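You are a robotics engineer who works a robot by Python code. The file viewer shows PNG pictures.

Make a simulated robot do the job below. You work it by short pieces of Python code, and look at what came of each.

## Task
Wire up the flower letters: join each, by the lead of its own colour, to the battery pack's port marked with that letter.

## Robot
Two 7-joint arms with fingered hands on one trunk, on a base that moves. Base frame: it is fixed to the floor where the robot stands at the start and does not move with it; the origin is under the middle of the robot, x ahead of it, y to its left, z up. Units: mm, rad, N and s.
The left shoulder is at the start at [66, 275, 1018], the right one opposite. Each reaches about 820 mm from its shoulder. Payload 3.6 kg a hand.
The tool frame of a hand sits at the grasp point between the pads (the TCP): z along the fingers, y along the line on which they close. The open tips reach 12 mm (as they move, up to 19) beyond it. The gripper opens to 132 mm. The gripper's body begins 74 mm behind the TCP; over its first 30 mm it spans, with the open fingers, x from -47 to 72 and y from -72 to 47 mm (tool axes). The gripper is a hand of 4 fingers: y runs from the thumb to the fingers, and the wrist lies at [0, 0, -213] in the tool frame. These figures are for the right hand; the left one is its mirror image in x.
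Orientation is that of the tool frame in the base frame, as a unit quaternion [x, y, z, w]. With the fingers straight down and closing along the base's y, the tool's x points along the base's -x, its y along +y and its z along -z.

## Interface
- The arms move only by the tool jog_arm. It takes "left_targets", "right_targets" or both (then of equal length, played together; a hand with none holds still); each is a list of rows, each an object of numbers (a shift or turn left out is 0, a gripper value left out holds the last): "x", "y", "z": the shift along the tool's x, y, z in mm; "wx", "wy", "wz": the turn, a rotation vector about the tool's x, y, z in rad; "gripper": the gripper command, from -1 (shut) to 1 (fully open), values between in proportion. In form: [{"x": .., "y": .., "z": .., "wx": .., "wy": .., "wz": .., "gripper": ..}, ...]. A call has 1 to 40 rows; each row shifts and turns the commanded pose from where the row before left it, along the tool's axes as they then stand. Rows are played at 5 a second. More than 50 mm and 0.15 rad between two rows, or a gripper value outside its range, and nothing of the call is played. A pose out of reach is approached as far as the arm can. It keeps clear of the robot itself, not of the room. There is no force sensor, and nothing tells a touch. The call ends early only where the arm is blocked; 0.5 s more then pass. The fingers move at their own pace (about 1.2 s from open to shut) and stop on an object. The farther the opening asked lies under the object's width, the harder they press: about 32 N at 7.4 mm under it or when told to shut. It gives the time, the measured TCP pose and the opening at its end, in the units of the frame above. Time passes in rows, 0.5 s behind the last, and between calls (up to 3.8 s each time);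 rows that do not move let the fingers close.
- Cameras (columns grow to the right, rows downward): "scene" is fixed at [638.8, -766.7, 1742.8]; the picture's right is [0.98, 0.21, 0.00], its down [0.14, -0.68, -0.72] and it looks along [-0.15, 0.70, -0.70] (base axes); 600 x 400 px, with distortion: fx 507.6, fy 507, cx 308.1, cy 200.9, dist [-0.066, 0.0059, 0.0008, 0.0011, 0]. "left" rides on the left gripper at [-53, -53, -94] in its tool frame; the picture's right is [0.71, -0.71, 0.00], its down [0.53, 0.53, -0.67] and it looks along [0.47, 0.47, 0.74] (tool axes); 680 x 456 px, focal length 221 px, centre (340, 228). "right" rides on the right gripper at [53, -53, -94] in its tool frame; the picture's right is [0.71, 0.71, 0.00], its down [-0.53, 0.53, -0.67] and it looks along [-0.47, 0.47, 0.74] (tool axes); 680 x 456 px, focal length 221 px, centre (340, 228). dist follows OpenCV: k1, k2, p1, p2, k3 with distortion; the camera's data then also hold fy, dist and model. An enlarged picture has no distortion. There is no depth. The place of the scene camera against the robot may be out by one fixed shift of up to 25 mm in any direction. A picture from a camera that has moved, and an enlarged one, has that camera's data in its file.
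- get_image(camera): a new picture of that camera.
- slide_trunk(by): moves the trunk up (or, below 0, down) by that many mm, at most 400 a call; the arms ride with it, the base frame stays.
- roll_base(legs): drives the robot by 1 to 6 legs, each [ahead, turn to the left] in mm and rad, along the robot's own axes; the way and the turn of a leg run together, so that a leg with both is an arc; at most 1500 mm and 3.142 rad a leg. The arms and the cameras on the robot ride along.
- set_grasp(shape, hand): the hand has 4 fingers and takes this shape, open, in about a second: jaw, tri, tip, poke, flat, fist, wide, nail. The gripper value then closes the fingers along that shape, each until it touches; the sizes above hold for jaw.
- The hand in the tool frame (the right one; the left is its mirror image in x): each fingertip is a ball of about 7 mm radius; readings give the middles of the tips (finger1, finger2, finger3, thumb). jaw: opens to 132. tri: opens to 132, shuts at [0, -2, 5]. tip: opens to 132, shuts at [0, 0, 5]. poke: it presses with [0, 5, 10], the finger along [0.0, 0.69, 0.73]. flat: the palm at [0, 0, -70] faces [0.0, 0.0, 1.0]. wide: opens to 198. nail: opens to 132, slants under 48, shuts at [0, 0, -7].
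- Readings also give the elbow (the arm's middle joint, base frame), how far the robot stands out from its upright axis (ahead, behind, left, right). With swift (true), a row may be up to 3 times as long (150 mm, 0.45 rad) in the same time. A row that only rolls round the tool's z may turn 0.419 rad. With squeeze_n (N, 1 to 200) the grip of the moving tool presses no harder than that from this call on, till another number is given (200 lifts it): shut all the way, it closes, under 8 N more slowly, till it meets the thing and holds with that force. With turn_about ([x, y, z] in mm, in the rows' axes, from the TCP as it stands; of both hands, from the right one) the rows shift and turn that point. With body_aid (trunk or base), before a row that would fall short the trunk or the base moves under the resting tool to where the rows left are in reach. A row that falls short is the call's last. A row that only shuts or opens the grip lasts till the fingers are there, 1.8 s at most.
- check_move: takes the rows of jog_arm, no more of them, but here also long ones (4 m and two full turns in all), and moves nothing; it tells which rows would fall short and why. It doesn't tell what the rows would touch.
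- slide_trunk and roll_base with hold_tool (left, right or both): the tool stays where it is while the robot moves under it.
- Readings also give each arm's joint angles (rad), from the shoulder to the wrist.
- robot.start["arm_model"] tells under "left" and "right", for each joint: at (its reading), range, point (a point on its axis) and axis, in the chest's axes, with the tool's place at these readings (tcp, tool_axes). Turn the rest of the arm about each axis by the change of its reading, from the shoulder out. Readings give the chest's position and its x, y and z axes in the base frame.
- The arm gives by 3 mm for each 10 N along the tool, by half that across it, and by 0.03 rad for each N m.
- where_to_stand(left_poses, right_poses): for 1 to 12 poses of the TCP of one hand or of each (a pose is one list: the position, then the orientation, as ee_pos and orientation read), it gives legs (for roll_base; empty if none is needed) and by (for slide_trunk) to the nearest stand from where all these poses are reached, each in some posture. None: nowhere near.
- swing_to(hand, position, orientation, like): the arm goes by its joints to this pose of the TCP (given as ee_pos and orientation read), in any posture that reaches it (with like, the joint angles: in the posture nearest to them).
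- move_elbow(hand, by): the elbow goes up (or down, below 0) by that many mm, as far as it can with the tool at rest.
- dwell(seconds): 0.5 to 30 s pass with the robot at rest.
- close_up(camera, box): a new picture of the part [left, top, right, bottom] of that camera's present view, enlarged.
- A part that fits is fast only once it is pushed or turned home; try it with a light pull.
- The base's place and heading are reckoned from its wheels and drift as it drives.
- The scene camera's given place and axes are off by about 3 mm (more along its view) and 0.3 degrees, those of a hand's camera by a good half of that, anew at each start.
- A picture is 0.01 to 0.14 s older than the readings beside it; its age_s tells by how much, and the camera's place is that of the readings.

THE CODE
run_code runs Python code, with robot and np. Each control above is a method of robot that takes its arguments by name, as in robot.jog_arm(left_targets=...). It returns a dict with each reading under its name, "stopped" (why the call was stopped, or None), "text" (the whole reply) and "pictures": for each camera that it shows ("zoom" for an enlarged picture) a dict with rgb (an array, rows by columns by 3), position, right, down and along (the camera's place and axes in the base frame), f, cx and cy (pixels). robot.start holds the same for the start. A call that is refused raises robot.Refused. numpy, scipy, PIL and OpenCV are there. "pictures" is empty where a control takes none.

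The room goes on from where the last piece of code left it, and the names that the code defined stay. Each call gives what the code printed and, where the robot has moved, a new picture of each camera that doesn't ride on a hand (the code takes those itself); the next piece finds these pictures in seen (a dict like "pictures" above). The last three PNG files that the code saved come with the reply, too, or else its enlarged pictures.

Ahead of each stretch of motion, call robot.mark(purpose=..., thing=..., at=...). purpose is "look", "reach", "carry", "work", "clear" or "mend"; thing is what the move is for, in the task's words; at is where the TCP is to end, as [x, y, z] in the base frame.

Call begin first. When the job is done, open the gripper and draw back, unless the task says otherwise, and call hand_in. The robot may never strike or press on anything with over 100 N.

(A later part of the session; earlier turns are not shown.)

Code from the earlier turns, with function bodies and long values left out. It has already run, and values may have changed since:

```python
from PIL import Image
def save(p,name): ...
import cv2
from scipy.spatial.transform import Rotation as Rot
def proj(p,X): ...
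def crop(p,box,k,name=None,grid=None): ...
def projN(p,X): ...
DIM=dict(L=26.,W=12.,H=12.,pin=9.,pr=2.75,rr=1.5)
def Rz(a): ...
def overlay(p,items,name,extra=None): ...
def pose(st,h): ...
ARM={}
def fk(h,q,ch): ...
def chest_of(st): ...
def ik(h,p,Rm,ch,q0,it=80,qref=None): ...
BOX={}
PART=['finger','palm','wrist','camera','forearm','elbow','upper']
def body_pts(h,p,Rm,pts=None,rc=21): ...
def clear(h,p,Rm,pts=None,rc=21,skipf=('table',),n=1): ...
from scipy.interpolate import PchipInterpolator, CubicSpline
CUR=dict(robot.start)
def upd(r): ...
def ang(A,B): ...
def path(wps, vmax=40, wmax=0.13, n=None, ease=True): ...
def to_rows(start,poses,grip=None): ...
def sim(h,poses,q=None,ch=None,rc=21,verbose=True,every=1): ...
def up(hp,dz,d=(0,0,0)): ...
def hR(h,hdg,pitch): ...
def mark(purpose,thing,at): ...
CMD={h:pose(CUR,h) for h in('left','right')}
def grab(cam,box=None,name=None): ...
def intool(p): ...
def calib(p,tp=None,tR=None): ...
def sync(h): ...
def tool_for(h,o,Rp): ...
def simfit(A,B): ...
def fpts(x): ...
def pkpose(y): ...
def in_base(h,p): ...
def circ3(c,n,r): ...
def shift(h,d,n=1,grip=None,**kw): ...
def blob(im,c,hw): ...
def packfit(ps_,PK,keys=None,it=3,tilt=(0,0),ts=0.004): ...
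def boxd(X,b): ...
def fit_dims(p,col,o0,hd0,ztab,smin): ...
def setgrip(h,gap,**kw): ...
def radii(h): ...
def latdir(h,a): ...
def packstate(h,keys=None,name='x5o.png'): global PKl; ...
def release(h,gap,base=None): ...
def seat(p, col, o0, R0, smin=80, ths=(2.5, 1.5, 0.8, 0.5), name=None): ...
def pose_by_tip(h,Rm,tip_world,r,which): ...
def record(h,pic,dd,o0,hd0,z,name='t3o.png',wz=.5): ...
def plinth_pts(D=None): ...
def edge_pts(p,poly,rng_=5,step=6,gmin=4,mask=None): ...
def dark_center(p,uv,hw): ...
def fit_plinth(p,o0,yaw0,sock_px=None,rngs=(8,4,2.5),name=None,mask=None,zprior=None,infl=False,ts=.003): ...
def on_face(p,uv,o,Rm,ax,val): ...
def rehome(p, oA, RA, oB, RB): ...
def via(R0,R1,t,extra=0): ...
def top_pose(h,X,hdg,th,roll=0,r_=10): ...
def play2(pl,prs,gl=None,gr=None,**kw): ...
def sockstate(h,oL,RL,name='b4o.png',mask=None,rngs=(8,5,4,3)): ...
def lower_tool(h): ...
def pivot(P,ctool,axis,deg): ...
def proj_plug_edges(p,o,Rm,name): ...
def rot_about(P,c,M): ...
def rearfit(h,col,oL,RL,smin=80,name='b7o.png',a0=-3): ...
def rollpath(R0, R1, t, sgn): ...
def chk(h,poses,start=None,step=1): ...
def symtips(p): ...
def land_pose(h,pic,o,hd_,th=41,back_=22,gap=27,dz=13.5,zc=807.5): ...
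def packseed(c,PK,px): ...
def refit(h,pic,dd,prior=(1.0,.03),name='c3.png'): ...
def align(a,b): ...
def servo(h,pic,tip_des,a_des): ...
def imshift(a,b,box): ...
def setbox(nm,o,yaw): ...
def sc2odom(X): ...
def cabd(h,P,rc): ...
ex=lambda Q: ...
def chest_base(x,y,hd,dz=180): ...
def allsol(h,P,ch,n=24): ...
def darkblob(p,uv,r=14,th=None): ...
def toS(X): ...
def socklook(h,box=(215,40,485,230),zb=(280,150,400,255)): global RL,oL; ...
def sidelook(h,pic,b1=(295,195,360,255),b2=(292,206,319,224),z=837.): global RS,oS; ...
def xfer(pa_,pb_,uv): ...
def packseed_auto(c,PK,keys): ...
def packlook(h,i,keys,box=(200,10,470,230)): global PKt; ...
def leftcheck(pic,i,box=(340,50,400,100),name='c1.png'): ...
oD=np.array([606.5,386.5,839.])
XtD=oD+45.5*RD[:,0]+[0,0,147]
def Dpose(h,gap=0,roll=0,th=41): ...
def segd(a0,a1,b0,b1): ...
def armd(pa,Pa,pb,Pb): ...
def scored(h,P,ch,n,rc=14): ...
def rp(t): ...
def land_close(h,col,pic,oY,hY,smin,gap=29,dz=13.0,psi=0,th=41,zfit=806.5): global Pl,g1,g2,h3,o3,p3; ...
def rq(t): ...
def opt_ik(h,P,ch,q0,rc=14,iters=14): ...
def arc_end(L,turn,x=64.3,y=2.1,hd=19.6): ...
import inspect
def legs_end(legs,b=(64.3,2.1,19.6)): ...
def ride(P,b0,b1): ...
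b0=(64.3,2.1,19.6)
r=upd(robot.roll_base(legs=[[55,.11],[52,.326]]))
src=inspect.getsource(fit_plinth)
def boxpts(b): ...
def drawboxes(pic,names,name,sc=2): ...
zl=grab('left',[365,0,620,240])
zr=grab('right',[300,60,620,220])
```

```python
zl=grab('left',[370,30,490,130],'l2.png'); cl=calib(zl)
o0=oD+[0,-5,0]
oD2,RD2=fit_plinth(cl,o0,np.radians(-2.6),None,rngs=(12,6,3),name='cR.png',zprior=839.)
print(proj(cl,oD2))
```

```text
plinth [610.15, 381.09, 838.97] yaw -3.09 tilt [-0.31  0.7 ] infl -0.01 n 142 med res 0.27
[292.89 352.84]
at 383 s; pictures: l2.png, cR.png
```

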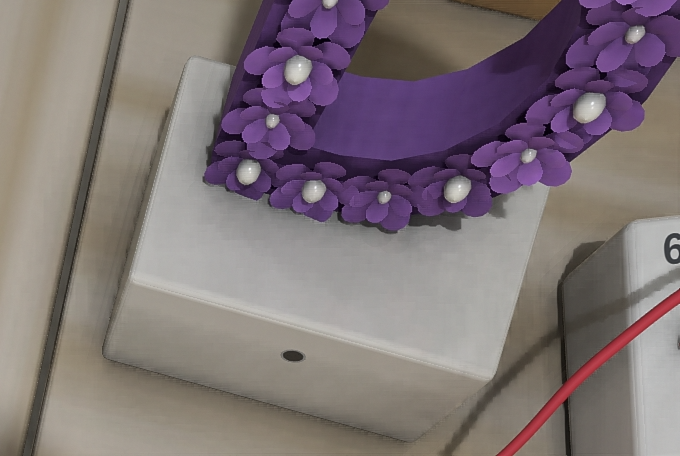

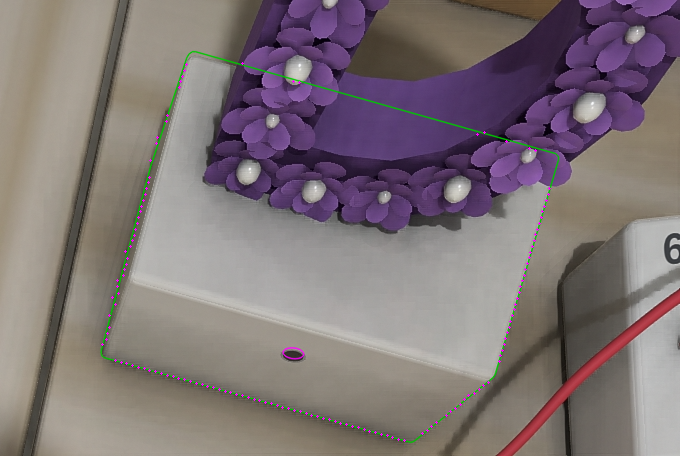

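```python
sh=np.array([1.5,-6,0.])
BOX_old=dict(BOX)
for k,b in list(BOX.items()): BOX[k]=(b[0]+sh,)+tuple(b[1:])
oD=np.array([609.3,381.2,839.]); RD=Rz(np.radians(-3.0)); setbox('D',oD,-3.0); XtD=oD+45.5*RD[:,0]+[0,0,147]
def Dtool(gap,roll=0):
    # gap: pin tip to the plinth's face
    return tool_for('right',oD-(gap+9.7)*RD[:,0],RD@Rot.from_rotvec([np.radians(roll),0,0]).as_matrix())
PR=CMD['right']; PL=CMD['left']
for roll in (0,-6):
    T=Dtool(18,roll); T0=Dtool(-9.7,roll); print(T[0],T0[0])
    W=[PR,(T[0]+[30,-75,165],via(PR[1],T[1],.25)),(T[0]+[5,-8,85],via(PR[1],T[1],.7)),T]
    P=path(W,vmax=32)
    q,w=sim('right',P+[T0],rc=12,every=1); print(w)
TL=top_pose('left',XtD,-20,55,r_=11); print(TL[0])
PLp=path([PL,(TL[0]+[-70,30,62],via(PL[1],TL[1],.7)),up(TL,22)],n=len(P))
q,w=sim('left',PLp,rc=12,every=3)
r=robot.check_move(left_targets=to_rows(CMD['left'],PLp),right_targets=to_rows(CMD['right'],P)); print(r['text'])
```

```text
[565.49 383.35 850.83] [593.15 381.9  850.83]
0 [ 668.47  217.77 1027.62] err 0.000 mar 0.60 self 211 elb [ 643.  -24. 1354.] (81.3, 'wall', 'camera') [2.03, 0.86, -1.97, 1.88, 1.59, -1.27, -1.76]
1 [ 652.02  234.72 1026.94] err 0.000 mar 0.62 self 204 elb [ 635.   -4. 1353.] (74.5, 'Dl', 'finger') [2.03, 0.79, -1.95, 1.85, 1.6, -1.28, -1.72]
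2 [ 632.15  256.49 1025.06] err 0.000 mar 0.64 self 194 elb [ 622.   22. 1350.] (58.7, 'Dl', 'finger') [2.03, 0.7, -1.93, 1.8, 1.62, -1.3, -1.68]
3 [ 613.67  279.29 1021.84] err 0.000 mar 0.65 self 183 elb [ 606.   48. 1345.] (47.9, 'Dl', 'finger') [2.04, 0.6, -1.91, 1.73, 1.63, -1.32, -1.65]
4 [ 597.87  303.71 1016.93] err 0.000 mar 0.66 self 173 elb [ 588.   74. 1337.] (36.9, 'Dl', 'finger') [2.03, 0.5, -1.9, 1.64, 1.63, -1.35, -1.63]
5 [ 587.05  328.21 1005.23] err 0.000 mar 0.64 self 166 elb [ 569.  100. 1323.] (32.5, 'Dl', 'finger') [2.01, 0.39, -1.91, 1.54, 1.62, -1.37, -1.63]
6 [579.79 348.71 985.33] err 0.000 mar 0.63 self 163 elb [ 551.  122. 1302.] (35.1, 'Dl', 'finger') [1.98, 0.28, -1.93, 1.43, 1.6, -1.38, -1.62]
7 [574.31 365.3  961.58] err 0.000 mar 0.58 self 162 elb [ 533.  141. 1278.] (35.0, 'Gl', 'finger') [1.94, 0.18, -1.96, 1.31, 1.57, -1.38, -1.61]
8 [570.34 375.62 934.35] err 0.000 mar 0.48 self 160 elb [ 516.  155. 1252.] (30.0, 'Gl', 'finger') [1.89, 0.08, -2.0, 1.21, 1.54, -1.38, -1.6]
9 [567.67 380.01 905.27] err 0.000 mar 0.40 self 157 elb [ 502.  164. 1225.] (26.9, 'Gl', 'finger') [1.83, -0.0, -2.04, 1.13, 1.5, -1.38, -1.58]
10 [565.98 382.62 875.91] err 0.000 mar 0.32 self 152 elb [ 489.  169. 1196.] (27.3, 'Gl', 'palm') [1.77, -0.08, -2.09, 1.03, 1.47, -1.38, -1.57]
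11 [565.53 383.28 858.21] err 0.000 mar 0.28 self 148 elb [ 481.  171. 1178.] (26.2, 'Dp', 'finger') [1.72, -0.12, -2.12, 0.97, 1.45, -1.37, -1.57]
12 [565.49 383.35 850.83] err 0.000 mar 0.26 self 146 elb [ 478.  171. 1171.] (25.5, 'Gp', 'finger') [1.7, -0.14, -2.13, 0.94, 1.45, -1.37, -1.57]
13 [593.15 381.9  850.83] err 0.000 mar 0.31 self 153 elb [ 492.  167. 1171.] (-1.8, 'Dp', 'finger') [1.69, -0.09, -2.15, 0.94, 1.43, -1.34, -1.61]
(-1.8, 'Dp', 'finger')
[565.56 384.58 850.78] [593.22 383.13 850.78]
0 [ 668.51  217.86 1027.62] err 0.000 mar 0.60 self 211 elb [ 643.  -24. 1354.] (81.3, 'wall', 'camera') [2.03, 0.86, -1.97, 1.88, 1.59, -1.27, -1.76]
1 [ 652.15  234.98 1026.95] err 0.000 mar 0.62 self 204 elb [ 634.   -4. 1353.] (74.3, 'Dl', 'finger') [2.03, 0.79, -1.95, 1.85, 1.61, -1.28, -1.73]
2 [ 632.38  256.95 1025.07] err 0.000 mar 0.64 self 193 elb [ 621.   23. 1350.] (58.2, 'Dl', 'finger') [2.03, 0.7, -1.93, 1.79, 1.62, -1.31, -1.69]
3 [ 613.98  279.92 1021.87] err 0.000 mar 0.65 self 182 elb [ 605.   50. 1345.] (47.4, 'Dl', 'finger') [2.03, 0.59, -1.91, 1.72, 1.64, -1.33, -1.67]
4 [ 598.18  304.46 1016.99] err 0.000 mar 0.64 self 172 elb [ 586.   77. 1336.] (36.3, 'Dl', 'finger') [2.03, 0.49, -1.9, 1.62, 1.65, -1.36, -1.66]
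5 [ 587.26  329.1  1005.47] err 0.000 mar 0.62 self 165 elb [ 566.  103. 1320.] (32.2, 'Dl', 'finger') [2.01, 0.37, -1.91, 1.5, 1.65, -1.39, -1.67]
6 [579.95 349.71 985.59] err 0.000 mar 0.60 self 162 elb [ 546.  126. 1298.] (35.0, 'Dl', 'finger') [1.98, 0.26, -1.93, 1.37, 1.63, -1.41, -1.68]
7 [574.43 366.39 961.8 ] err 0.000 mar 0.55 self 161 elb [ 527.  145. 1272.] (37.2, 'Gl', 'finger') [1.93, 0.15, -1.96, 1.25, 1.61, -1.42, -1.7]
8 [570.42 376.81 934.53] err 0.000 mar 0.45 self 158 elb [ 508.  159. 1243.] (33.5, 'Gl', 'finger') [1.88, 0.04, -2.0, 1.13, 1.58, -1.43, -1.71]
9 [567.75 381.23 905.38] err 0.000 mar 0.36 self 153 elb [ 493.  168. 1214.] (31.9, 'Gl', 'finger') [1.81, -0.04, -2.04, 1.02, 1.55, -1.43, -1.71]
10 [566.05 383.86 875.93] err 0.000 mar 0.27 self 146 elb [ 477.  173. 1183.] (31.7, 'Dp', 'finger') [1.74, -0.13, -2.09, 0.9, 1.53, -1.43, -1.72]
11 [565.6  384.52 858.18] err 0.000 mar 0.22 self 140 elb [ 467.  173. 1163.] (26.0, 'Dp', 'finger') [1.69, -0.18, -2.12, 0.82, 1.51, -1.43, -1.74]
12 [565.56 384.58 850.78] err 0.000 mar 0.20 self 137 elb [ 463.  173. 1154.] (25.9, 'Dp', 'finger') [1.66, -0.2, -2.14, 0.78, 1.5, -1.43, -1.75]
13 [593.22 383.13 850.78] err 0.000 mar 0.25 self 144 elb [ 477.  169. 1154.] (-1.8, 'Dp', 'finger') [1.65, -0.15, -2.15, 0.78, 1.49, -1.4, -1.78]
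(-1.8, 'Dp', 'finger')
[ 658.03  377.62 1001.56]
0 [ 440.03  461.98 1063.8 ] err 0.000 mar 0.02 self 162 elb [ 124.  429. 1452.] (144.6, 'Gl', 'finger') [2.49, 0.7, -2.55, 2.08, 0.78, -0.14, -2.02]
3 [ 500.9   440.78 1063.76] err 0.000 mar 0.00 self 151 elb [ 176.  395. 1442.] (127.1, 'Gl', 'finger') [2.47, 0.5, -2.57, 1.85, 0.8, 0.08, -2.02]
6 [ 565.56  416.5  1063.63] err 0.000 mar 0.00 self 136 elb [ 221.  372. 1414.] (90.9, 'Dl', 'finger') [2.41, 0.32, -2.57, 1.56, 0.63, 0.3, -1.87]
9 [ 626.51  391.6  1048.54] err 0.000 mar 0.00 self 131 elb [ 263.  361. 1363.] (45.0, 'Dl', 'finger') [2.28, 0.16, -2.57, 1.21, 0.54, 0.5, -1.81]
12 [ 658.03  377.62 1023.56] err 0.000 mar 0.00 self 135 elb [ 286.  358. 1317.] (18.4, 'Dl', 'finger') [2.15, 0.06, -2.57, 0.97, 0.47, 0.6, -1.77]
left hand would fall short: row 10 (row 10: the arm would meet the robot's body; short by 10.0 mm and 0.017 rad; another posture of the arm reaches the last pose; with body_aid the robot looks for a place from which the rows are in reach)
right hand would fall short: row 7, 8 (row 7: the arm would meet the other arm; short by 17.0 mm and 0.035 rad; another posture of the arm reaches the last pose; with body_aid the robot looks for a place from which the rows are in reach)
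left fingertips at the last pose, as now bent (base frame): [[669.0, 382.0, 1023.0], [658.0, 387.0, 1014.0], [652.0, 372.0, 1015.0], [664.0, 368.0, 1024.0]]
right fingertips at the last pose, as now bent (base frame): [[564.0, 383.0, 853.0], [561.0, 374.0, 842.0], [562.0, 393.0, 839.0], [569.0, 389.0, 853.0]]
at 385 s; pictures: scene
```

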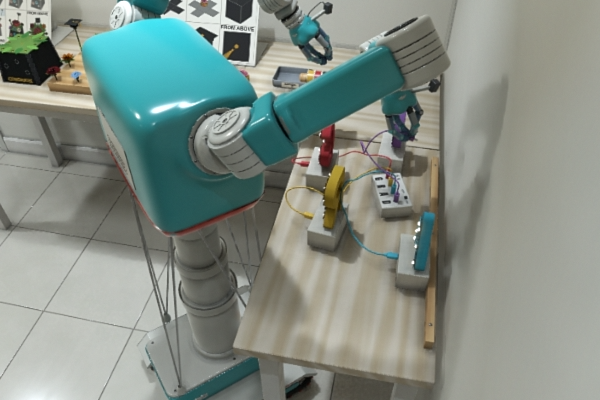

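```python
T=Dtool(18,0)
W=[PR,(T[0]+[30,-75,165],via(PR[1],T[1],.25)),(T[0]+[5,-8,85],via(PR[1],T[1],.7)),T]
P=path(W,vmax=32)
XtD=oD+45.5*RD[:,0]+10*RD[:,1]+[0,0,147]
res={}
for hd_,pt in[(-20,45),(-35,55),(-50,55),(-35,40),(-50,40),(-65,50),(-20,70),(0,50)]:
    TL=top_pose('left',XtD,hd_,pt,r_=11)
    PLp=path([PL,(np.array([520,520,1075.]),via(PL[1],TL[1],.35)),(np.array([620,490,1065.]),via(PL[1],TL[1],.8)),up(TL,50,(0,20,0)),up(TL,22)],n=len(P)+4)+[up(TL,0),up(TL,-10)]
    PRp=P+[P[-1]]*6
    r=robot.check_move(left_targets=to_rows(CMD['left'],PLp),right_targets=to_rows(CMD['right'],PRp)); print(hd_,pt,[l for l in r['text'].split('\n') if 'fingertips' not in l])
    q,w=sim('left',PLp,rc=12,verbose=False); print('   ',np.round(q,2),fk('left',q,chest_of(CUR))[2][3].round())
print(ARM['left']['rg'])
```

```text
-20 45 ['left hand would fall short: row 4, 5, 6, 7, 8, 9, 10, 11 (row 4: joint 7 at its end (1 is at the shoulder); short by 23.0 mm and 0.035 rad; another posture of the arm reaches the last pose; with body_aid the robot looks for a place from which the rows are in reach)']
    [ 1.94  0.27 -2.19  1.11  0.03  0.3  -1.73] [ 263.  434. 1283.]
-35 55 ['left hand would fall short: row 3, 4, 5, 6, 7, 8, 9, 10, 11, 12, 13, 14 (row 3: joint 3 at its end (1 is at the shoulder); short by 18.0 mm and 0.052 rad; another posture of the arm reaches the last pose; with body_aid the robot looks for a place from which the rows are in reach)']
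    [ 1.88  0.13 -2.25  0.7   0.    0.8  -1.85] [ 286.  405. 1250.]
-50 55 ['left hand would fall short: row 3, 4, 5, 6, 7, 8 (row 3: joint 7 at its end (1 is at the shoulder); short by 24.0 mm and 0.087 rad; the last pose is in reach with the trunk moved by -100.0 mm; with body_aid the robot looks for a place from which the rows are in reach)']
    [ 1.66 -0.06 -1.61  0.1  -0.64  1.28 -2.07] [ 304.  367. 1178.]
-35 40 ['left hand would fall short: row 3, 4 (row 3: joint 7 at its end (1 is at the shoulder); short by 8.0 mm and 0.017 rad; another posture of the arm reaches the last pose; with body_aid the robot looks for a place from which the rows are in reach)']
    [ 1.74  0.32 -1.94  0.93 -0.09  0.57 -2.02] [ 253.  463. 1232.]
-50 40 ['left hand would fall short: row 3, 4, 5, 6, 7, 8, 9, 10 (row 3: joint 7 at its end (1 is at the shoulder); short by 21.0 mm and 0.07 rad; another posture of the arm reaches the last pose; with body_aid the robot looks for a place from which the rows are in reach)']
    [ 1.58 -0.05 -2.11  0.03  0.12  1.26 -2.27] [ 295.  382. 1146.]
-65 50 ['left hand would fall short: row 2, 3, 4, 5, 6, 7, 8, 9, 10, 11, 12, 13, 14 (row 2: joint 3 at its end (1 is at the shoulder); short by 7.0 mm and 0.017 rad; no clear posture reaches the last pose from here; it does with the base 100.0 mm ahead and 0.0 to the left; it does with the tool turned by [0.175, -0.367, 0.332] rad about the base axes; with body_aid the robot looks for a place from which the rows are in reach)']
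    [ 1.63 -0.04 -1.6   0.08 -0.52  1.43 -2.34] [ 301.  374. 1172.]
-20 70 ['left hand would fall short: row 3, 4, 5, 6, 7, 8, 9, 10, 11, 13 (row 3: joint 7 at its end (1 is at the shoulder); short by 15.0 mm and 0.035 rad; the last pose is in reach with the trunk moved by -50.0 mm; with body_aid the robot looks for a place from which the rows are in reach)']
    [ 1.83 -0.11 -2.31  0.27 -0.28  1.12 -1.36] [ 310.  349. 1208.]
0 50 ['left hand would fall short: row 4, 5, 6, 7, 8, 9, 10 (row 4: joint 7 at its end (1 is at the shoulder); short by 17.0 mm and 0.017 rad; another posture of the arm reaches the last pose; with body_aid the robot looks for a place from which the rows are in reach)']
    [ 2.18  0.18 -2.44  1.27  1.87 -0.08 -3.  ] [ 269.  379. 1339.]
[[-1.15  2.97]
 [-0.4   2.57]
 [-2.57  2.57]
 [ 0.03  2.51]
 [-2.86  2.86]
 [-2.01  2.01]
 [-3.    3.  ]]
at 391 s; pictures: scene
```

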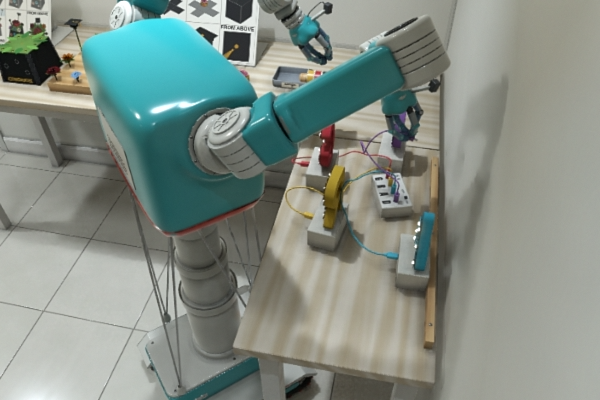

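```python
ch=chest_of(CUR); q0=np.array(CUR['left_joint angles'],float)
p_,R_,_,_=fk('left',q0,ch); print(p_-CMD['left'][0],ang(R_,CMD['left'][1]))
def jpath(qs,n):
    qs=np.array(qs); d=np.r_[0,np.cumsum(np.linalg.norm(np.diff(qs,axis=0),axis=1))]; f=PchipInterpolator(d,qs); out=[]
    for t in np.linspace(0,d[-1],n+1)[1:]:
        p,Rm,_,_=fk('left',f(t),ch); out.append((p,Rm))
    return out
good=[]
for hd_,pt,ro in[(-25,45,0),(-25,55,0),(-35,45,0),(-15,55,0)]:
    TL=top_pose('left',XtD,hd_,pt,roll=ro,r_=11)
    for side in(60,100):
        S=up(TL,55,(-25,side,0))
        PLp=path([PL,(np.array([520,455+side*.15,1070.]),via(PL[1],TL[1],.7)),S],n=8)
        PLp=PLp+path([S,up(TL,45,(0,25,0)),up(TL,22)],n=6)+[up(TL,0),up(TL,-10)]
        PRp=P+[P[-1]]*(len(PLp)-len(P))
        r=robot.check_move(left_targets=to_rows(CMD['left'],PLp),right_targets=to_rows(CMD['right'],PRp)); print(hd_,pt,side,[l[:150] for l in r['text'].split('\n') if 'fingertips' not in l])
        q,w=sim('left',PLp,rc=12,verbose=False); print('   ',np.round(q,2),fk('left',q,ch)[2][3].round())
print([k for k in r.keys()])
```

```text
[-1.46  0.59  2.63] 0.004967749734524696
-25 45 60 ['every row is in reach']
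    [ 1.99  0.2  -2.38  1.05  0.54  0.44 -2.15] [ 273.  413. 1288.]
-25 45 100 ['every row is in reach']
    [ 1.99  0.2  -2.38  1.05  0.54  0.44 -2.15] [ 273.  413. 1288.]
-25 55 60 ['left hand would fall short: row 2, 3, 4, 5, 6, 7, 8, 10, 11, 12, 13, 14, 15, 16 (row 2: joint 3 at its end (1 is at the shoulder); short by 5.0 mm and', "right hand would fall short: row 10, 11 (row 10: the arm would meet the robot's body; short by 24.0 mm and 0.035 rad; another posture of the arm reach"]
    [ 2.01  0.09 -2.46  0.87  0.29  0.63 -1.8 ] [ 288.  385. 1282.]
-25 55 100 ['left hand would fall short: row 3, 4, 5, 6, 7, 8, 10, 15, 16 (row 3: joint 3 at its end (1 is at the shoulder); short by 27.0 mm and 0.14 rad; another']
    [ 1.87  0.22 -2.04  0.88 -0.44  0.64 -1.44] [ 274.  425. 1259.]
-35 45 60 ['every row is in reach']
    [ 1.92  0.18 -2.37  0.87  0.46  0.66 -2.22] [ 277.  418. 1264.]
-35 45 100 ['every row is in reach']
    [ 1.92  0.18 -2.37  0.87  0.46  0.66 -2.22] [ 277.  418. 1264.]
-15 55 60 ['left hand would fall short: row 2, 3, 4, 5, 6, 7, 8, 10, 11, 12, 14, 15, 16 (row 2: joint 3 at its end (1 is at the shoulder); short by 8.0 mm and 0.0', 'right hand would fall short: row 9, 10 (row 9: the arm would meet the other arm; short by 16.0 mm and 0.017 rad; another posture of the arm reaches th']
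    [ 1.97  0.19 -2.2   0.99 -0.34  0.49 -1.25] [ 277.  408. 1285.]
-15 55 100 ['left hand would fall short: row 2, 3, 4, 5, 6, 7, 9, 15, 16 (row 2: joint 3 at its end (1 is at the shoulder); short by 8.0 mm and 0.035 rad; another ']
    [ 1.97  0.19 -2.2   0.99 -0.34  0.49 -1.24] [ 277.  408. 1284.]
['stopped', 'text', 'left hand would fall short', 'left fingertips at the last pose, as now bent (base frame)', 'right fingertips at the last pose, as now bent (base frame)', 'pictures']
at 394 s; pictures: scene
```

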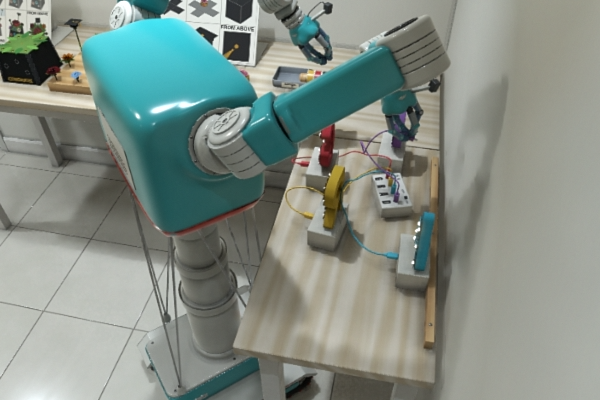

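```python
TL=top_pose('left',XtD,-33,45,r_=11)
S=up(TL,55,(-25,85,0))
PLp=path([PL,(np.array([520,468,1070.]),via(PL[1],TL[1],.7)),S,up(TL,45,(0,25,0)),up(TL,20)],n=len(P)+1)
PRp=[(CMD['right'][0]+(P[0][0]-CMD['right'][0])*.4,CMD['right'][1])]+P
r=robot.check_move(left_targets=to_rows(CMD['left'],PLp),right_targets=to_rows(CMD['right'],PRp)); print(r['text'])
def hh(A,B):
    X,ra,k=body_pts('left',*A,None,12); Y,rb,k2=body_pts('right',*B,None,12); D=np.linalg.norm(X[:,None]-Y[None],axis=2)-ra[:,None]-rb[None]; i,j=np.unravel_index(D.argmin(),D.shape); return round(D.min()),PART[k[i]],PART[k2[j]]
for a,b in zip(PLp,PRp): print(a[0].round(),b[0].round(),hh(a,b),clear('left',*a,rc=12))
print('final',hh(up(TL,-10),Dtool(-9.7)),clear('left',*TL,rc=12,n=2))
ok='every row' in r['text']; print(ok)
```

```text
every row is in reach
left fingertips at the last pose, as now bent (base frame): [[668.0, 389.0, 1023.0], [660.0, 395.0, 1012.0], [651.0, 383.0, 1013.0], [660.0, 377.0, 1024.0]]
right fingertips at the last pose, as now bent (base frame): [[564.0, 381.0, 853.0], [561.0, 374.0, 841.0], [562.0, 393.0, 840.0], [570.0, 388.0, 853.0]]
[ 434.  465. 1065.] [ 673.  213. 1028.] (220, 'camera', 'wrist') (149.1, 'Gl', 'finger')
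[ 441.  465. 1067.] [ 668.  218. 1028.] (210, 'camera', 'wrist') (150.1, 'Gl', 'finger')
[ 454.  466. 1068.] [ 652.  235. 1027.] (182, 'camera', 'wrist') (151.2, 'Gl', 'finger')
[ 470.  466. 1069.] [ 632.  256. 1025.] (149, 'camera', 'wrist') (152.6, 'Gl', 'finger')
[ 491.  467. 1070.] [ 614.  279. 1022.] (117, 'camera', 'wrist') (155.3, 'Gl', 'finger')
[ 517.  468. 1070.] [ 598.  304. 1017.] (91, 'finger', 'palm') (138.8, 'Dl', 'finger')
[ 549.  469. 1068.] [ 587.  328. 1005.] (65, 'finger', 'palm') (115.6, 'Dl', 'finger')
[ 581.  471. 1065.] [580. 349. 985.] (59, 'finger', 'finger') (94.2, 'Dl', 'finger')
[ 613.  472. 1061.] [574. 365. 962.] (55, 'finger', 'camera') (74.8, 'Dl', 'finger')
[ 641.  465. 1055.] [570. 376. 934.] (60, 'finger', 'camera') (59.4, 'Dl', 'finger')
[ 653.  436. 1052.] [568. 380. 905.] (39, 'finger', 'camera') (46.2, 'Dl', 'finger')
[ 657.  405. 1043.] [566. 383. 876.] (36, 'finger', 'camera') (36.8, 'Dl', 'finger')
[ 657.  392. 1029.] [566. 383. 858.] (38, 'finger', 'camera') (22.5, 'Dl', 'finger')
[ 657.  388. 1022.] [565. 383. 851.] (39, 'finger', 'camera') (16.0, 'Dl', 'finger')
final (-1, 'finger', 'camera') [(-4.0, 'Dl', 'finger'), (117.1, 'wall', 'finger')]
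True
at 397 s; pictures: scene
```

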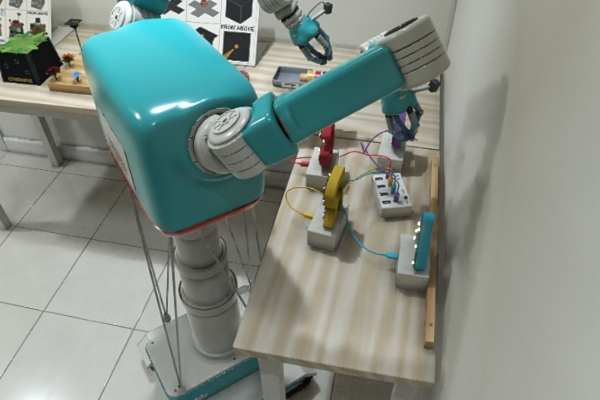

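```python
Tend=Dtool(-17)
for off in(10,25):
  X=oD+46*RD[:,0]+off*RD[:,1]+[0,0,147]
  for hd_,pt in[(-33,45),(-45,45),(-25,55),(-35,52),(-45,52),(-25,62),(-55,42)]:
    TL=top_pose('left',X,hd_,pt,r_=11); q,e=ik('left',*up(TL,-10),ch,np.array([1.92,0.18,-2.37,0.87,0.46,0.66,-2.22]))
    print(off,hd_,pt,hh(up(TL,-10),Tend),hh(TL,Dtool(-9.7)),np.round(q,2))
zt=grab('right',[40,170,260,290]); 
c=calib(zt); im=np.asarray(zt['rgb']).astype(np.uint8).copy()
for off in(0,10,25,40):
    u=proj(c,oD+46*RD[:,0]+off*RD[:,1]+[0,0,147]); cv2.circle(im,tuple(np.round(u).astype(int)),3,(0,255,0),-1)
Image.fromarray(im).save('r1.png')
zt=grab('left',[380,0,560,120]); c=calib(zt); im=np.asarray(zt['rgb']).astype(np.uint8).copy(); Image.fromarray(im).save('l1.png')
```

```text
10 -33 45 (-7, 'finger', 'camera') (5, 'finger', 'camera') [ 1.93  0.18 -2.37  0.91  0.48  0.61 -2.2 ]
10 -45 45 (-2, 'finger', 'camera') (9, 'finger', 'camera') [ 1.81  0.11 -2.37  0.59  0.4   0.93 -2.27]
10 -25 55 (1, 'finger', 'camera') (13, 'finger', 'camera') [ 2.04  0.05 -2.56  0.86  0.45  0.65 -1.88]
10 -35 52 (-2, 'finger', 'camera') (10, 'finger', 'camera') [ 1.95  0.09 -2.48  0.76  0.42  0.77 -2.07]
10 -45 52 (1, 'finger', 'camera') (13, 'finger', 'camera') [ 1.82  0.02 -2.48  0.45  0.36  1.03 -2.14]
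10 -25 62 (6, 'finger', 'camera') (18, 'finger', 'camera') [ 1.99 -0.01 -2.56  0.67  0.23  0.82 -1.66]
10 -55 42 (4, 'finger', 'camera') (13, 'finger', 'camera') [ 1.63 -0.03 -2.29  0.1   0.29  1.3  -2.32]
25 -33 45 (0, 'finger', 'camera') (10, 'finger', 'camera') [ 1.9   0.19 -2.38  0.85  0.47  0.66 -2.2 ]
25 -45 45 (8, 'finger', 'camera') (17, 'finger', 'camera') [ 1.76  0.09 -2.39  0.46  0.39  1.01 -2.25]
25 -25 55 (3, 'finger', 'camera') (15, 'finger', 'camera') [ 2.01  0.06 -2.57  0.81  0.43  0.68 -1.88]
25 -35 52 (4, 'finger', 'camera') (15, 'finger', 'camera') [ 1.91  0.09 -2.5   0.68  0.41  0.82 -2.06]
25 -45 52 (10, 'finger', 'camera') (20, 'finger', 'camera') [ 1.71 -0.03 -2.48  0.19  0.31  1.17 -2.1 ]
25 -25 62 (7, 'finger', 'camera') (19, 'finger', 'camera') [ 1.95 -0.   -2.56  0.6   0.21  0.86 -1.67]
25 -55 42 (16, 'finger', 'camera') (23, 'finger', 'camera') [ 1.63 -0.   -2.31  0.11  0.31  1.31 -2.33]
at 399 s; pictures: r1.png, l1.png
```

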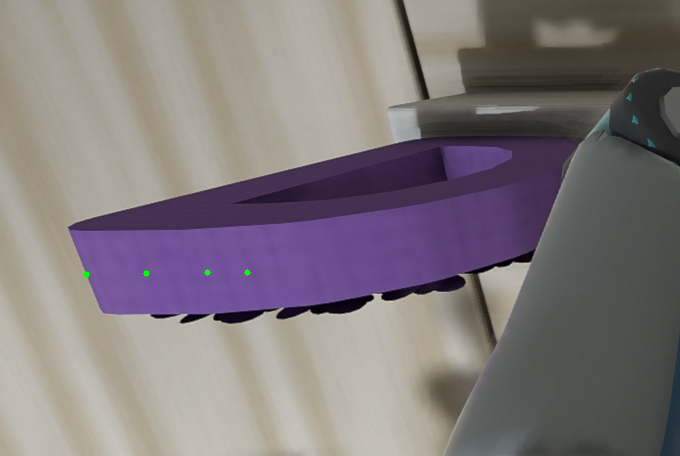

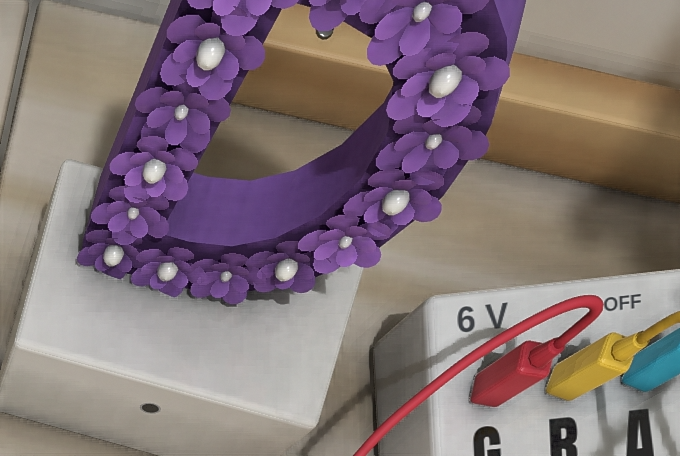

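```python
XtD=oD+46.5*RD[:,0]+20*RD[:,1]+[0,0,147]
cands={}
for roll,hd_,pt in[(5,-38,50),(5,-42,47),(5,-32,52),(8,-38,50)]:
    T=Dtool(18,roll)
    W=[PR,(T[0]+[32,-72,165],via(PR[1],T[1],.25)),(T[0]+[8,-5,85],via(PR[1],T[1],.7)),T]
    P=path(W,vmax=32); q,w=sim('right',P,rc=12,verbose=False)
    TL=top_pose('left',XtD,hd_,pt,r_=11); Rm_=hR('left',-30,45)
    PLp=path([PL,(np.array([520,468,1070.]),via(PL[1],Rm_,.7)),(np.array([632,473,1058.]),via(Rm_,TL[1],.2)),(TL[0]+[0,22,45],via(Rm_,TL[1],.8)),up(TL,20)],n=len(P)+1)
    PRp=[(CMD['right'][0]+(P[0][0]-CMD['right'][0])*.4,CMD['right'][1])]+P
    r=robot.check_move(left_targets=to_rows(CMD['left'],PLp+[TL,up(TL,-11),up(TL,-11),up(TL,-11)]),right_targets=to_rows(CMD['right'],PRp+[T,T,Dtool(0,roll),Dtool(-18,roll)]))
    print(roll,hd_,pt,w,np.round(q,2),'hh',min(hh(a,b) for a,b in zip(PLp,PRp)),hh(up(TL,-10),Dtool(-17,roll)),hh(TL,Dtool(-9.7,roll)),[l[:200] for l in r['text'].split('\n') if 'fingertips' not in l])
    cands[(roll,hd_,pt)]=(PLp,PRp,TL,T)
```

```text
5 -38 50 (20.7, 'Gl', 'palm') [ 1.73 -0.1  -2.13  1.05  1.39 -1.33 -1.43] hh (49, 'finger', 'camera') (11, 'finger', 'camera') (20, 'finger', 'camera') ['every row is in reach']
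5 -42 47 (20.7, 'Gl', 'palm') [ 1.73 -0.1  -2.13  1.05  1.39 -1.33 -1.43] hh (49, 'finger', 'camera') (13, 'finger', 'camera') (21, 'finger', 'camera') ['every row is in reach']
5 -32 52 (20.7, 'Gl', 'palm') [ 1.73 -0.1  -2.13  1.05  1.39 -1.33 -1.43] hh (48, 'finger', 'camera') (8, 'finger', 'camera') (18, 'finger', 'camera') ['every row is in reach']
8 -38 50 (16.4, 'Gl', 'palm') [ 1.74 -0.08 -2.13  1.11  1.35 -1.31 -1.35] hh (53, 'finger', 'camera') (17, 'finger', 'camera') (25, 'finger', 'camera') ['every row is in reach']
at 401 s; pictures: scene
```

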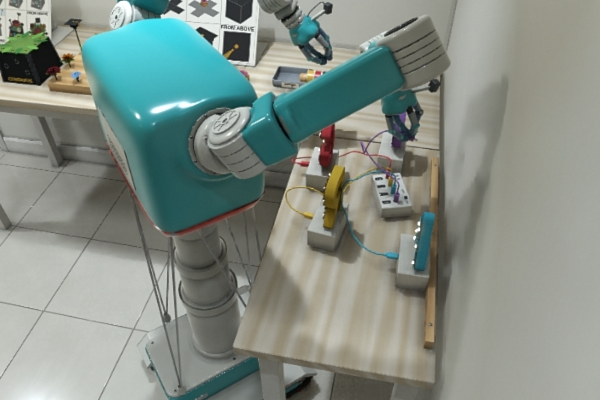

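```python
PLp,PRp,TL,T=cands[(5,-38,50)]
mark('carry','purple lead plug to the socket of letter D',T[0])
r=play2(PLp,PRp)
z1=grab('left',None,'l1.png'); z3=grab('right',None,'r1.png')
z2=grab('scene',[290,80,470,260],'s1.png')
print(radii('right'))
```

```text
left off [ 1.35 -0.05  0.07]
right off [ 0.36 -1.42 -0.27]
stopped: None t 405.1
left [660.3, 397.0, 1021.9] [-0.058, 0.939, -0.224, 0.256] gap 8.5 
  tips [[-9.7, -0.1, 6.2], [0.1, 11.5, 5.4], [11.1, 0.2, 4.4], [-0.1, -10.6, 5.2]] 
  q [1.904, 0.182, -2.241, 0.707, 0.117, 0.841, -1.991] elbow [278.7, 418.4, 1259.0]
right [565.8, 380.9, 850.5] [0.831, -0.396, 0.352, -0.17] gap 17.7 
  tips [[2.7, -0.7, -1.5], [-0.1, 12.5, 4.1], [-13.0, -1.1, 4.3], [0.2, -7.0, 1.6]] 
  q [1.639, -0.044, -1.972, 1.073, 1.213, -1.45, -1.456] elbow [506.5, 159.4, 1161.9]
chest [170.6, 45.6, 1177.1] [0.7226, 0.6909, -0.0207] [168.0, 44.7, 0.762]
[2.8, 12.5, 13.0, 7.0]
at 406 s; pictures: scene, l1.png, r1.png, s1.png
```

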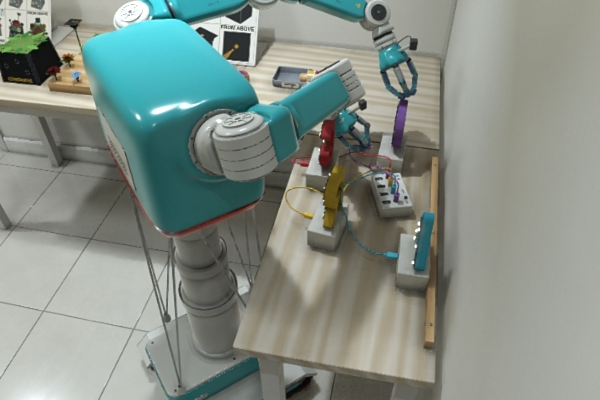

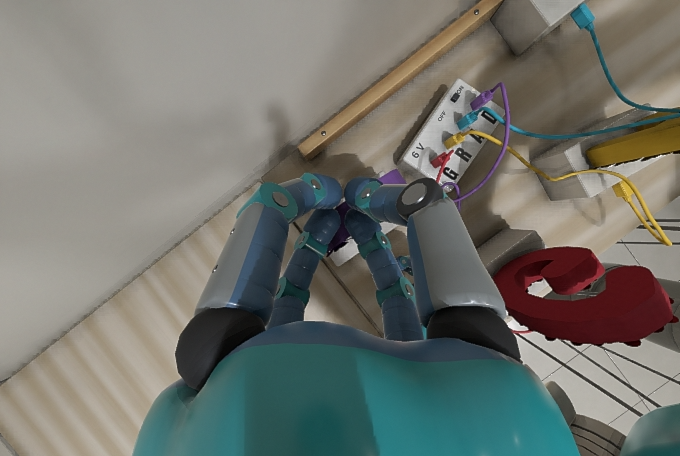

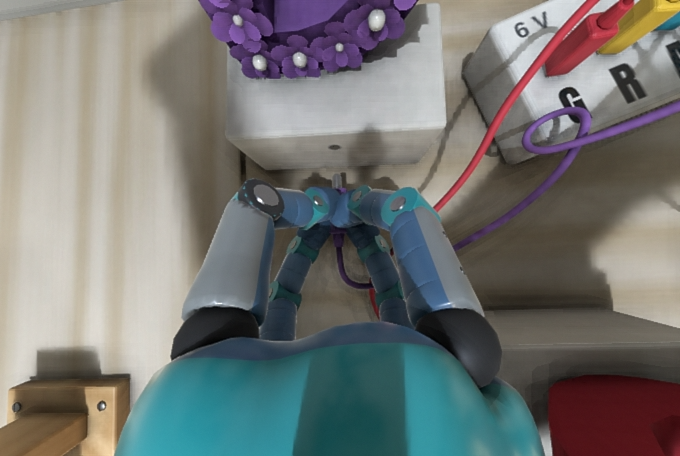

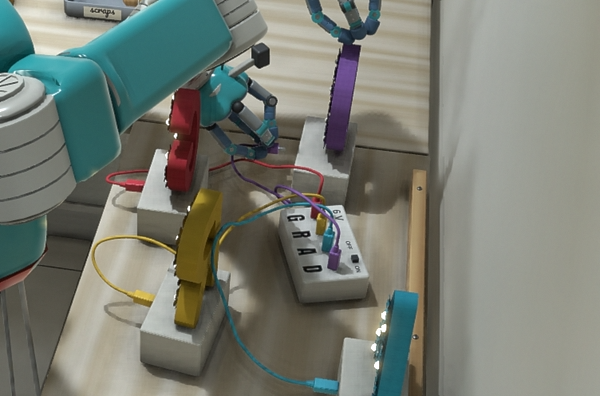

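```python
h='right'
g3=grab(h,[280,155,400,260]); g5=crop(g3,(250,70,430,430),3)
o_,R_=in_base(h,g3); overlay(calib(g5),[(o_,R_,DIM)],'c3.png'); save(g5,'c4.png')
a4=grab(h,[205,0,485,190]); oL,RL=fit_plinth(calib(a4),oD,np.radians(-3),None,rngs=(12,6,3),name='cR.png')
```

```text
plinth [609.73, 381.48, 839.22] yaw -2.89 tilt [ 0.45 -0.33] infl -0.00 n 169 med res 0.28
at 409 s; pictures: c3.png, c4.png, cR.png
```

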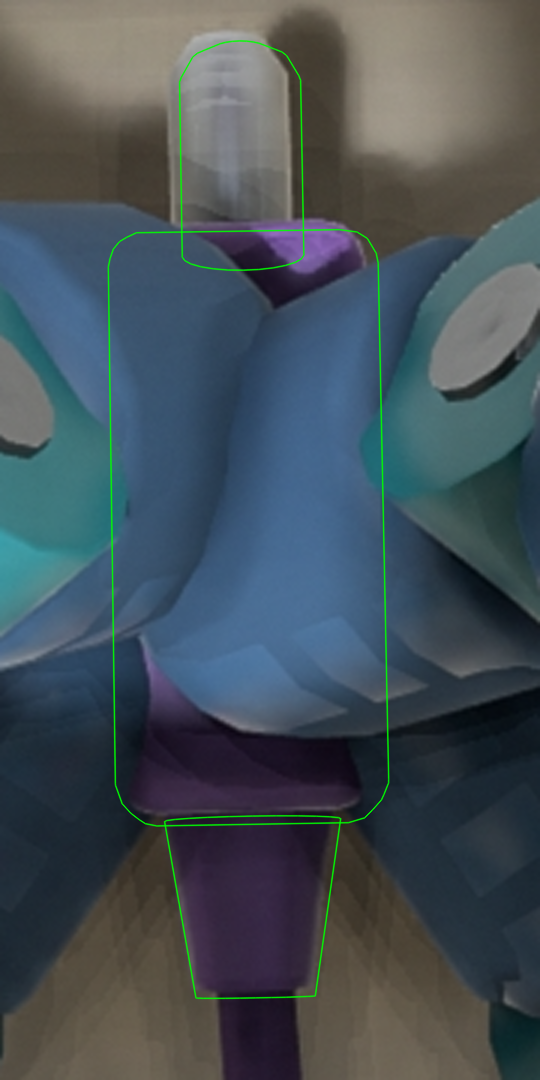

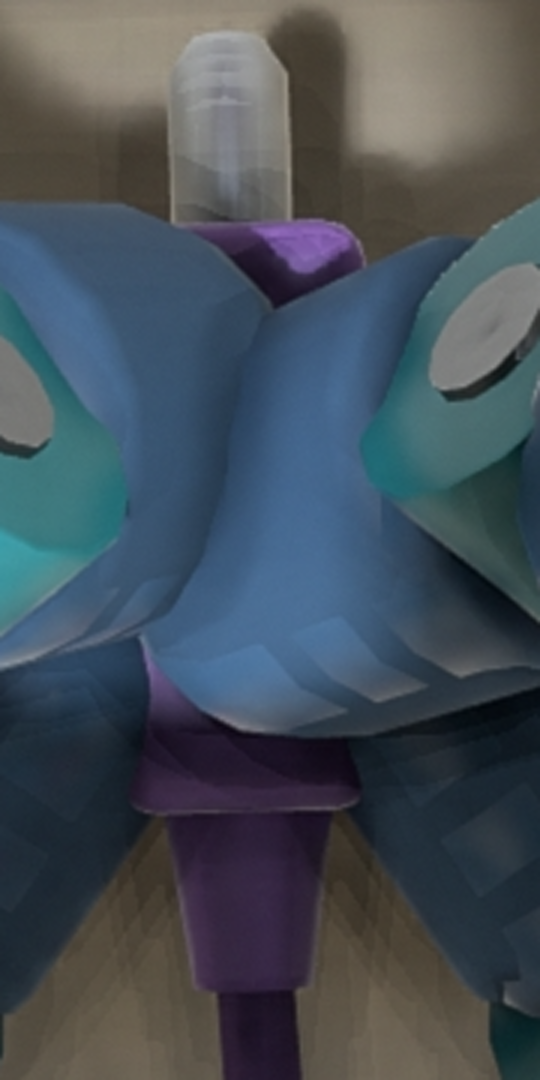

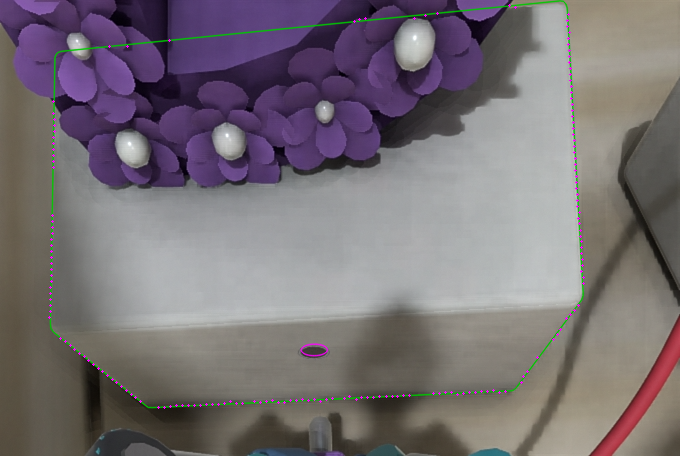

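```python
dd={'pin':[(169,90),(170,160),(172,220),(290,90),(291,160),(292,218),(226,30)],'body':[(200,223),(260,221),(325,219),(364,252)],'cone':[(168,825),(180,905),(194,985),(332,825),(322,905),(312,983),(205,992),(300,991)]}
refit(h,g5,dd)
o_,R_=in_base(h,a4); print('tip-socket',RL.T@(o_+9.7*R_[:,0]-oL),'axis',RL.T@R_[:,0])
zt=grab('left',[280,150,430,280]); c=calib(zt); im=np.asarray(zt['rgb']).astype(np.uint8).copy()
Q=np.array([oL+a*RL[:,0]+b*RL[:,1]+[0,0,147] for a,b in[(36,-10),(57,-10),(57,40),(36,40)]])
cv2.polylines(im,[np.round(projN(c,Q)).astype(np.int32)],True,(0,255,0),1); Image.fromarray(im).save('l1.png')
tp,tR=pose(CUR,'left'); print((np.array([tp+tR@t for t in np.array(CUR['left_fingertips'])])-oL)@RL)
z2=grab('scene',[370,70,440,130],'s1.png')
```

```text
refit shift [0.33 0.21 0.15] rot deg [-2.89 -0.88  0.56] res 0.07
tip-socket [-17.65  -1.25   0.17] axis [1.   0.01 0.02]
[[ 61.28  18.37 182.34]
 [ 52.08  26.4  173.28]
 [ 42.65  13.75 174.15]
 [ 53.01   6.81 183.48]]
at 411 s; pictures: c3.png, l1.png, s1.png
```

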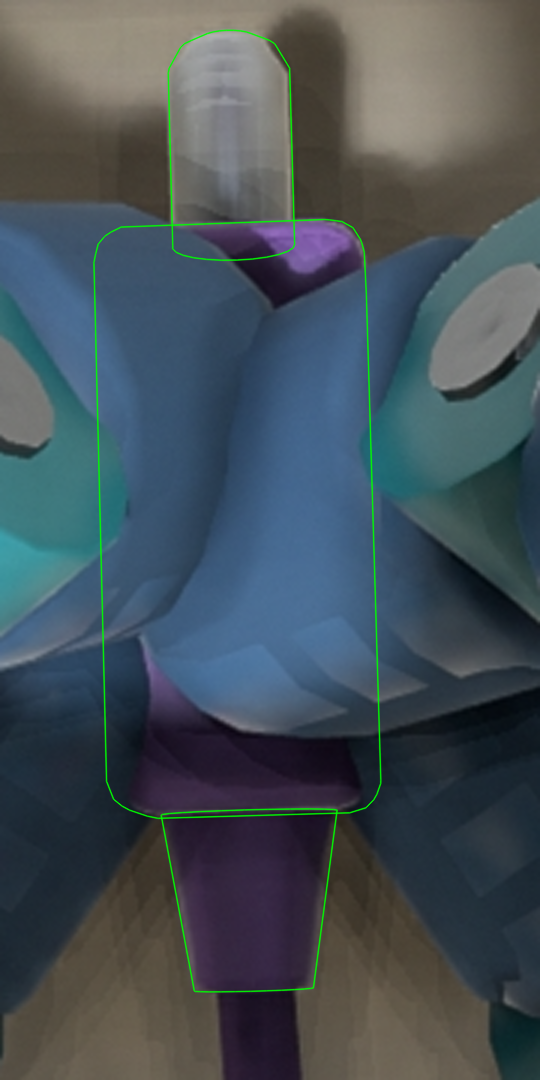

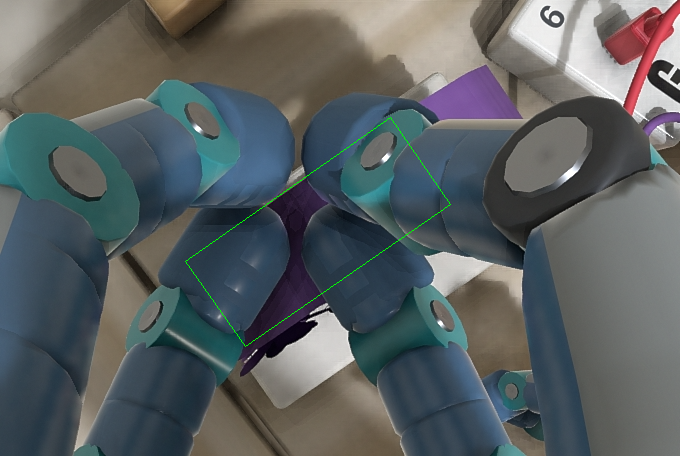

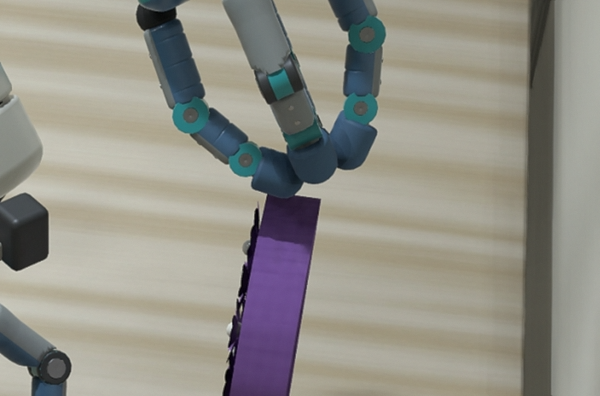

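```python
a_=RL[:,0]
T=servo(h,a4,oL-4.5*a_,a_); print(T[0],np.degrees(ang(T[1],CMD[h][1])))
L0=CMD['left']; dL=-1.0*a_
PLp=[up(L0,-9,dL*.6),up(L0,-17,dL),up(L0,-21,dL),up(L0,-25,dL),up(L0,-28,dL),up(L0,-30,dL)]
PRp=path([CMD[h],T],n=4)+[T,T]
mark('work','steady letter D and bring the purple plug to its socket',T[0])
r=play2(PLp,PRp); upd(robot.dwell(seconds=0.5))
print(pose(CUR,'left')[0]-CMD['left'][0])
a4,a6=socklook(h,box=(205,20,495,215))
z2=grab('scene',[350,70,440,170],'s1.png')
```

```text
[578.81 383.05 851.  ] 0.9553784096412201
left off [-0.25  0.5   7.87]
right off [-0.41 -1.05 -1.  ]
stopped: None t 412.7
left [657.7, 397.6, 999.7] [-0.057, 0.937, -0.223, 0.261] gap 8.6 
  tips [[-9.7, -0.1, 6.2], [0.0, 7.8, 4.0], [7.2, 0.5, 3.7], [-0.1, -10.6, 5.2]] 
  q [1.866, 0.178, -2.229, 0.714, 0.103, 0.803, -2.014] elbow [281.5, 420.0, 1249.6]
right [578.4, 382.0, 850.0] [0.833, -0.399, 0.344, -0.171] gap 17.7 
  tips [[2.7, -0.7, -1.5], [-0.1, 12.5, 4.1], [-13.0, -1.1, 4.3], [0.2, -7.0, 1.6]] 
  q [1.632, -0.014, -1.969, 1.068, 1.208, -1.422, -1.478] elbow [516.6, 158.0, 1163.6]
chest [168.9, 44.6, 1179.5] [0.7227, 0.6909, -0.0194] [168.0, 44.7, 0.762]
[-0.25  0.6   8.17]
plinth [610.1, 381.74, 838.04] yaw -3.05 tilt [ 0.71 -0.71] infl -0.00 n 165 med res 0.25
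tip-socket [-5.83  0.35  0.72] axis [1.   0.01 0.  ]
at 415 s; pictures: scene, cR.png, c3.png, s1.png
```

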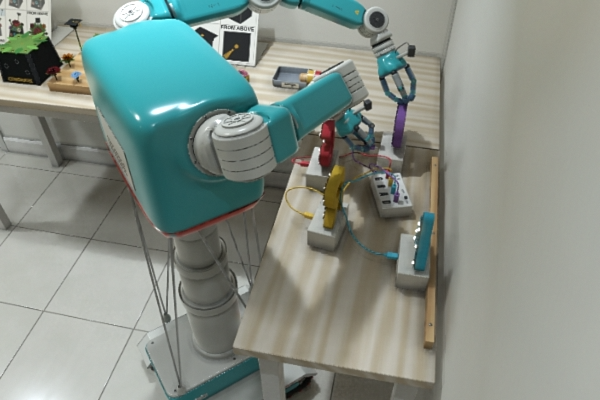

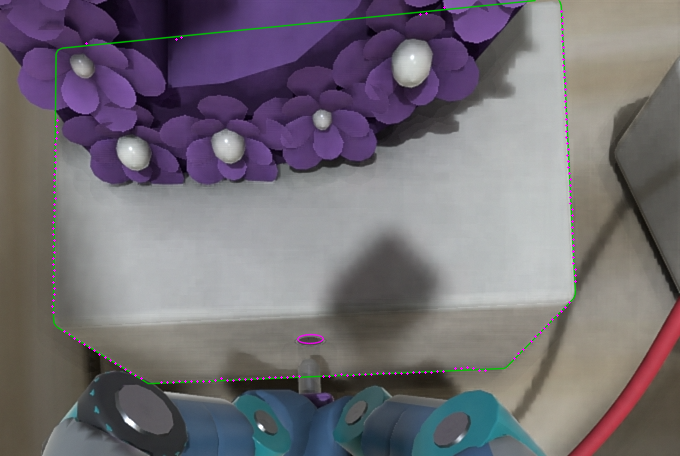

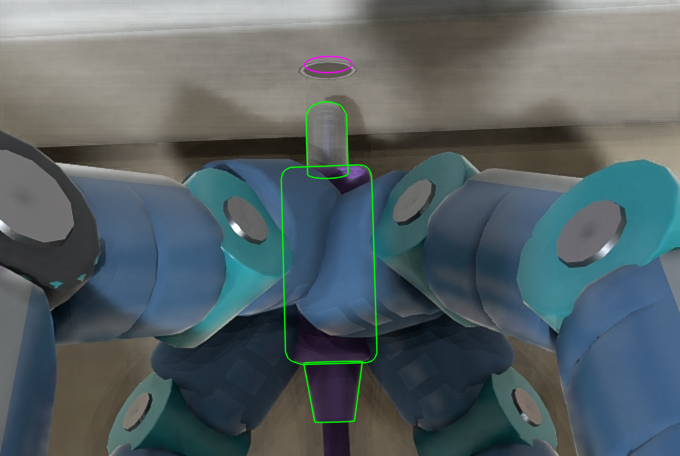

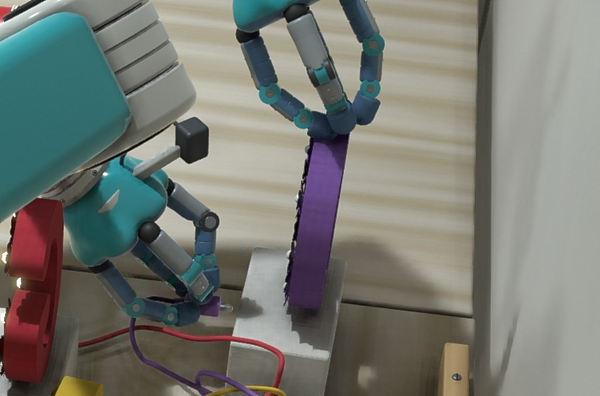

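```python
ca=calib(a4); c6=calib(a6)
px=xfer(a6,a4,np.array([328.,69.5])) if True else None
print(px, proj(ca,oL-.3*RL[:,0]))
oL2,RL2=fit_plinth(ca,oL,np.arctan2(RL[1,0],RL[0,0]),px,rngs=(5,3),name='cR.png')
o_,R_=in_base(h,a4); print('tip-socket',RL2.T@(o_+9.7*R_[:,0]-oL2))
zs=grab('scene',[365,120,420,178],'s1.png')
```

```text
[310.65 340.82] [310.03 339.75]
plinth [609.98, 381.66, 837.88] yaw -2.97 tilt [ 2.1 -3.7] infl -0.01 n 165 med res 0.25
tip-socket [-5.71  0.45  0.9 ]
at 417 s; pictures: cR.png, s1.png
```

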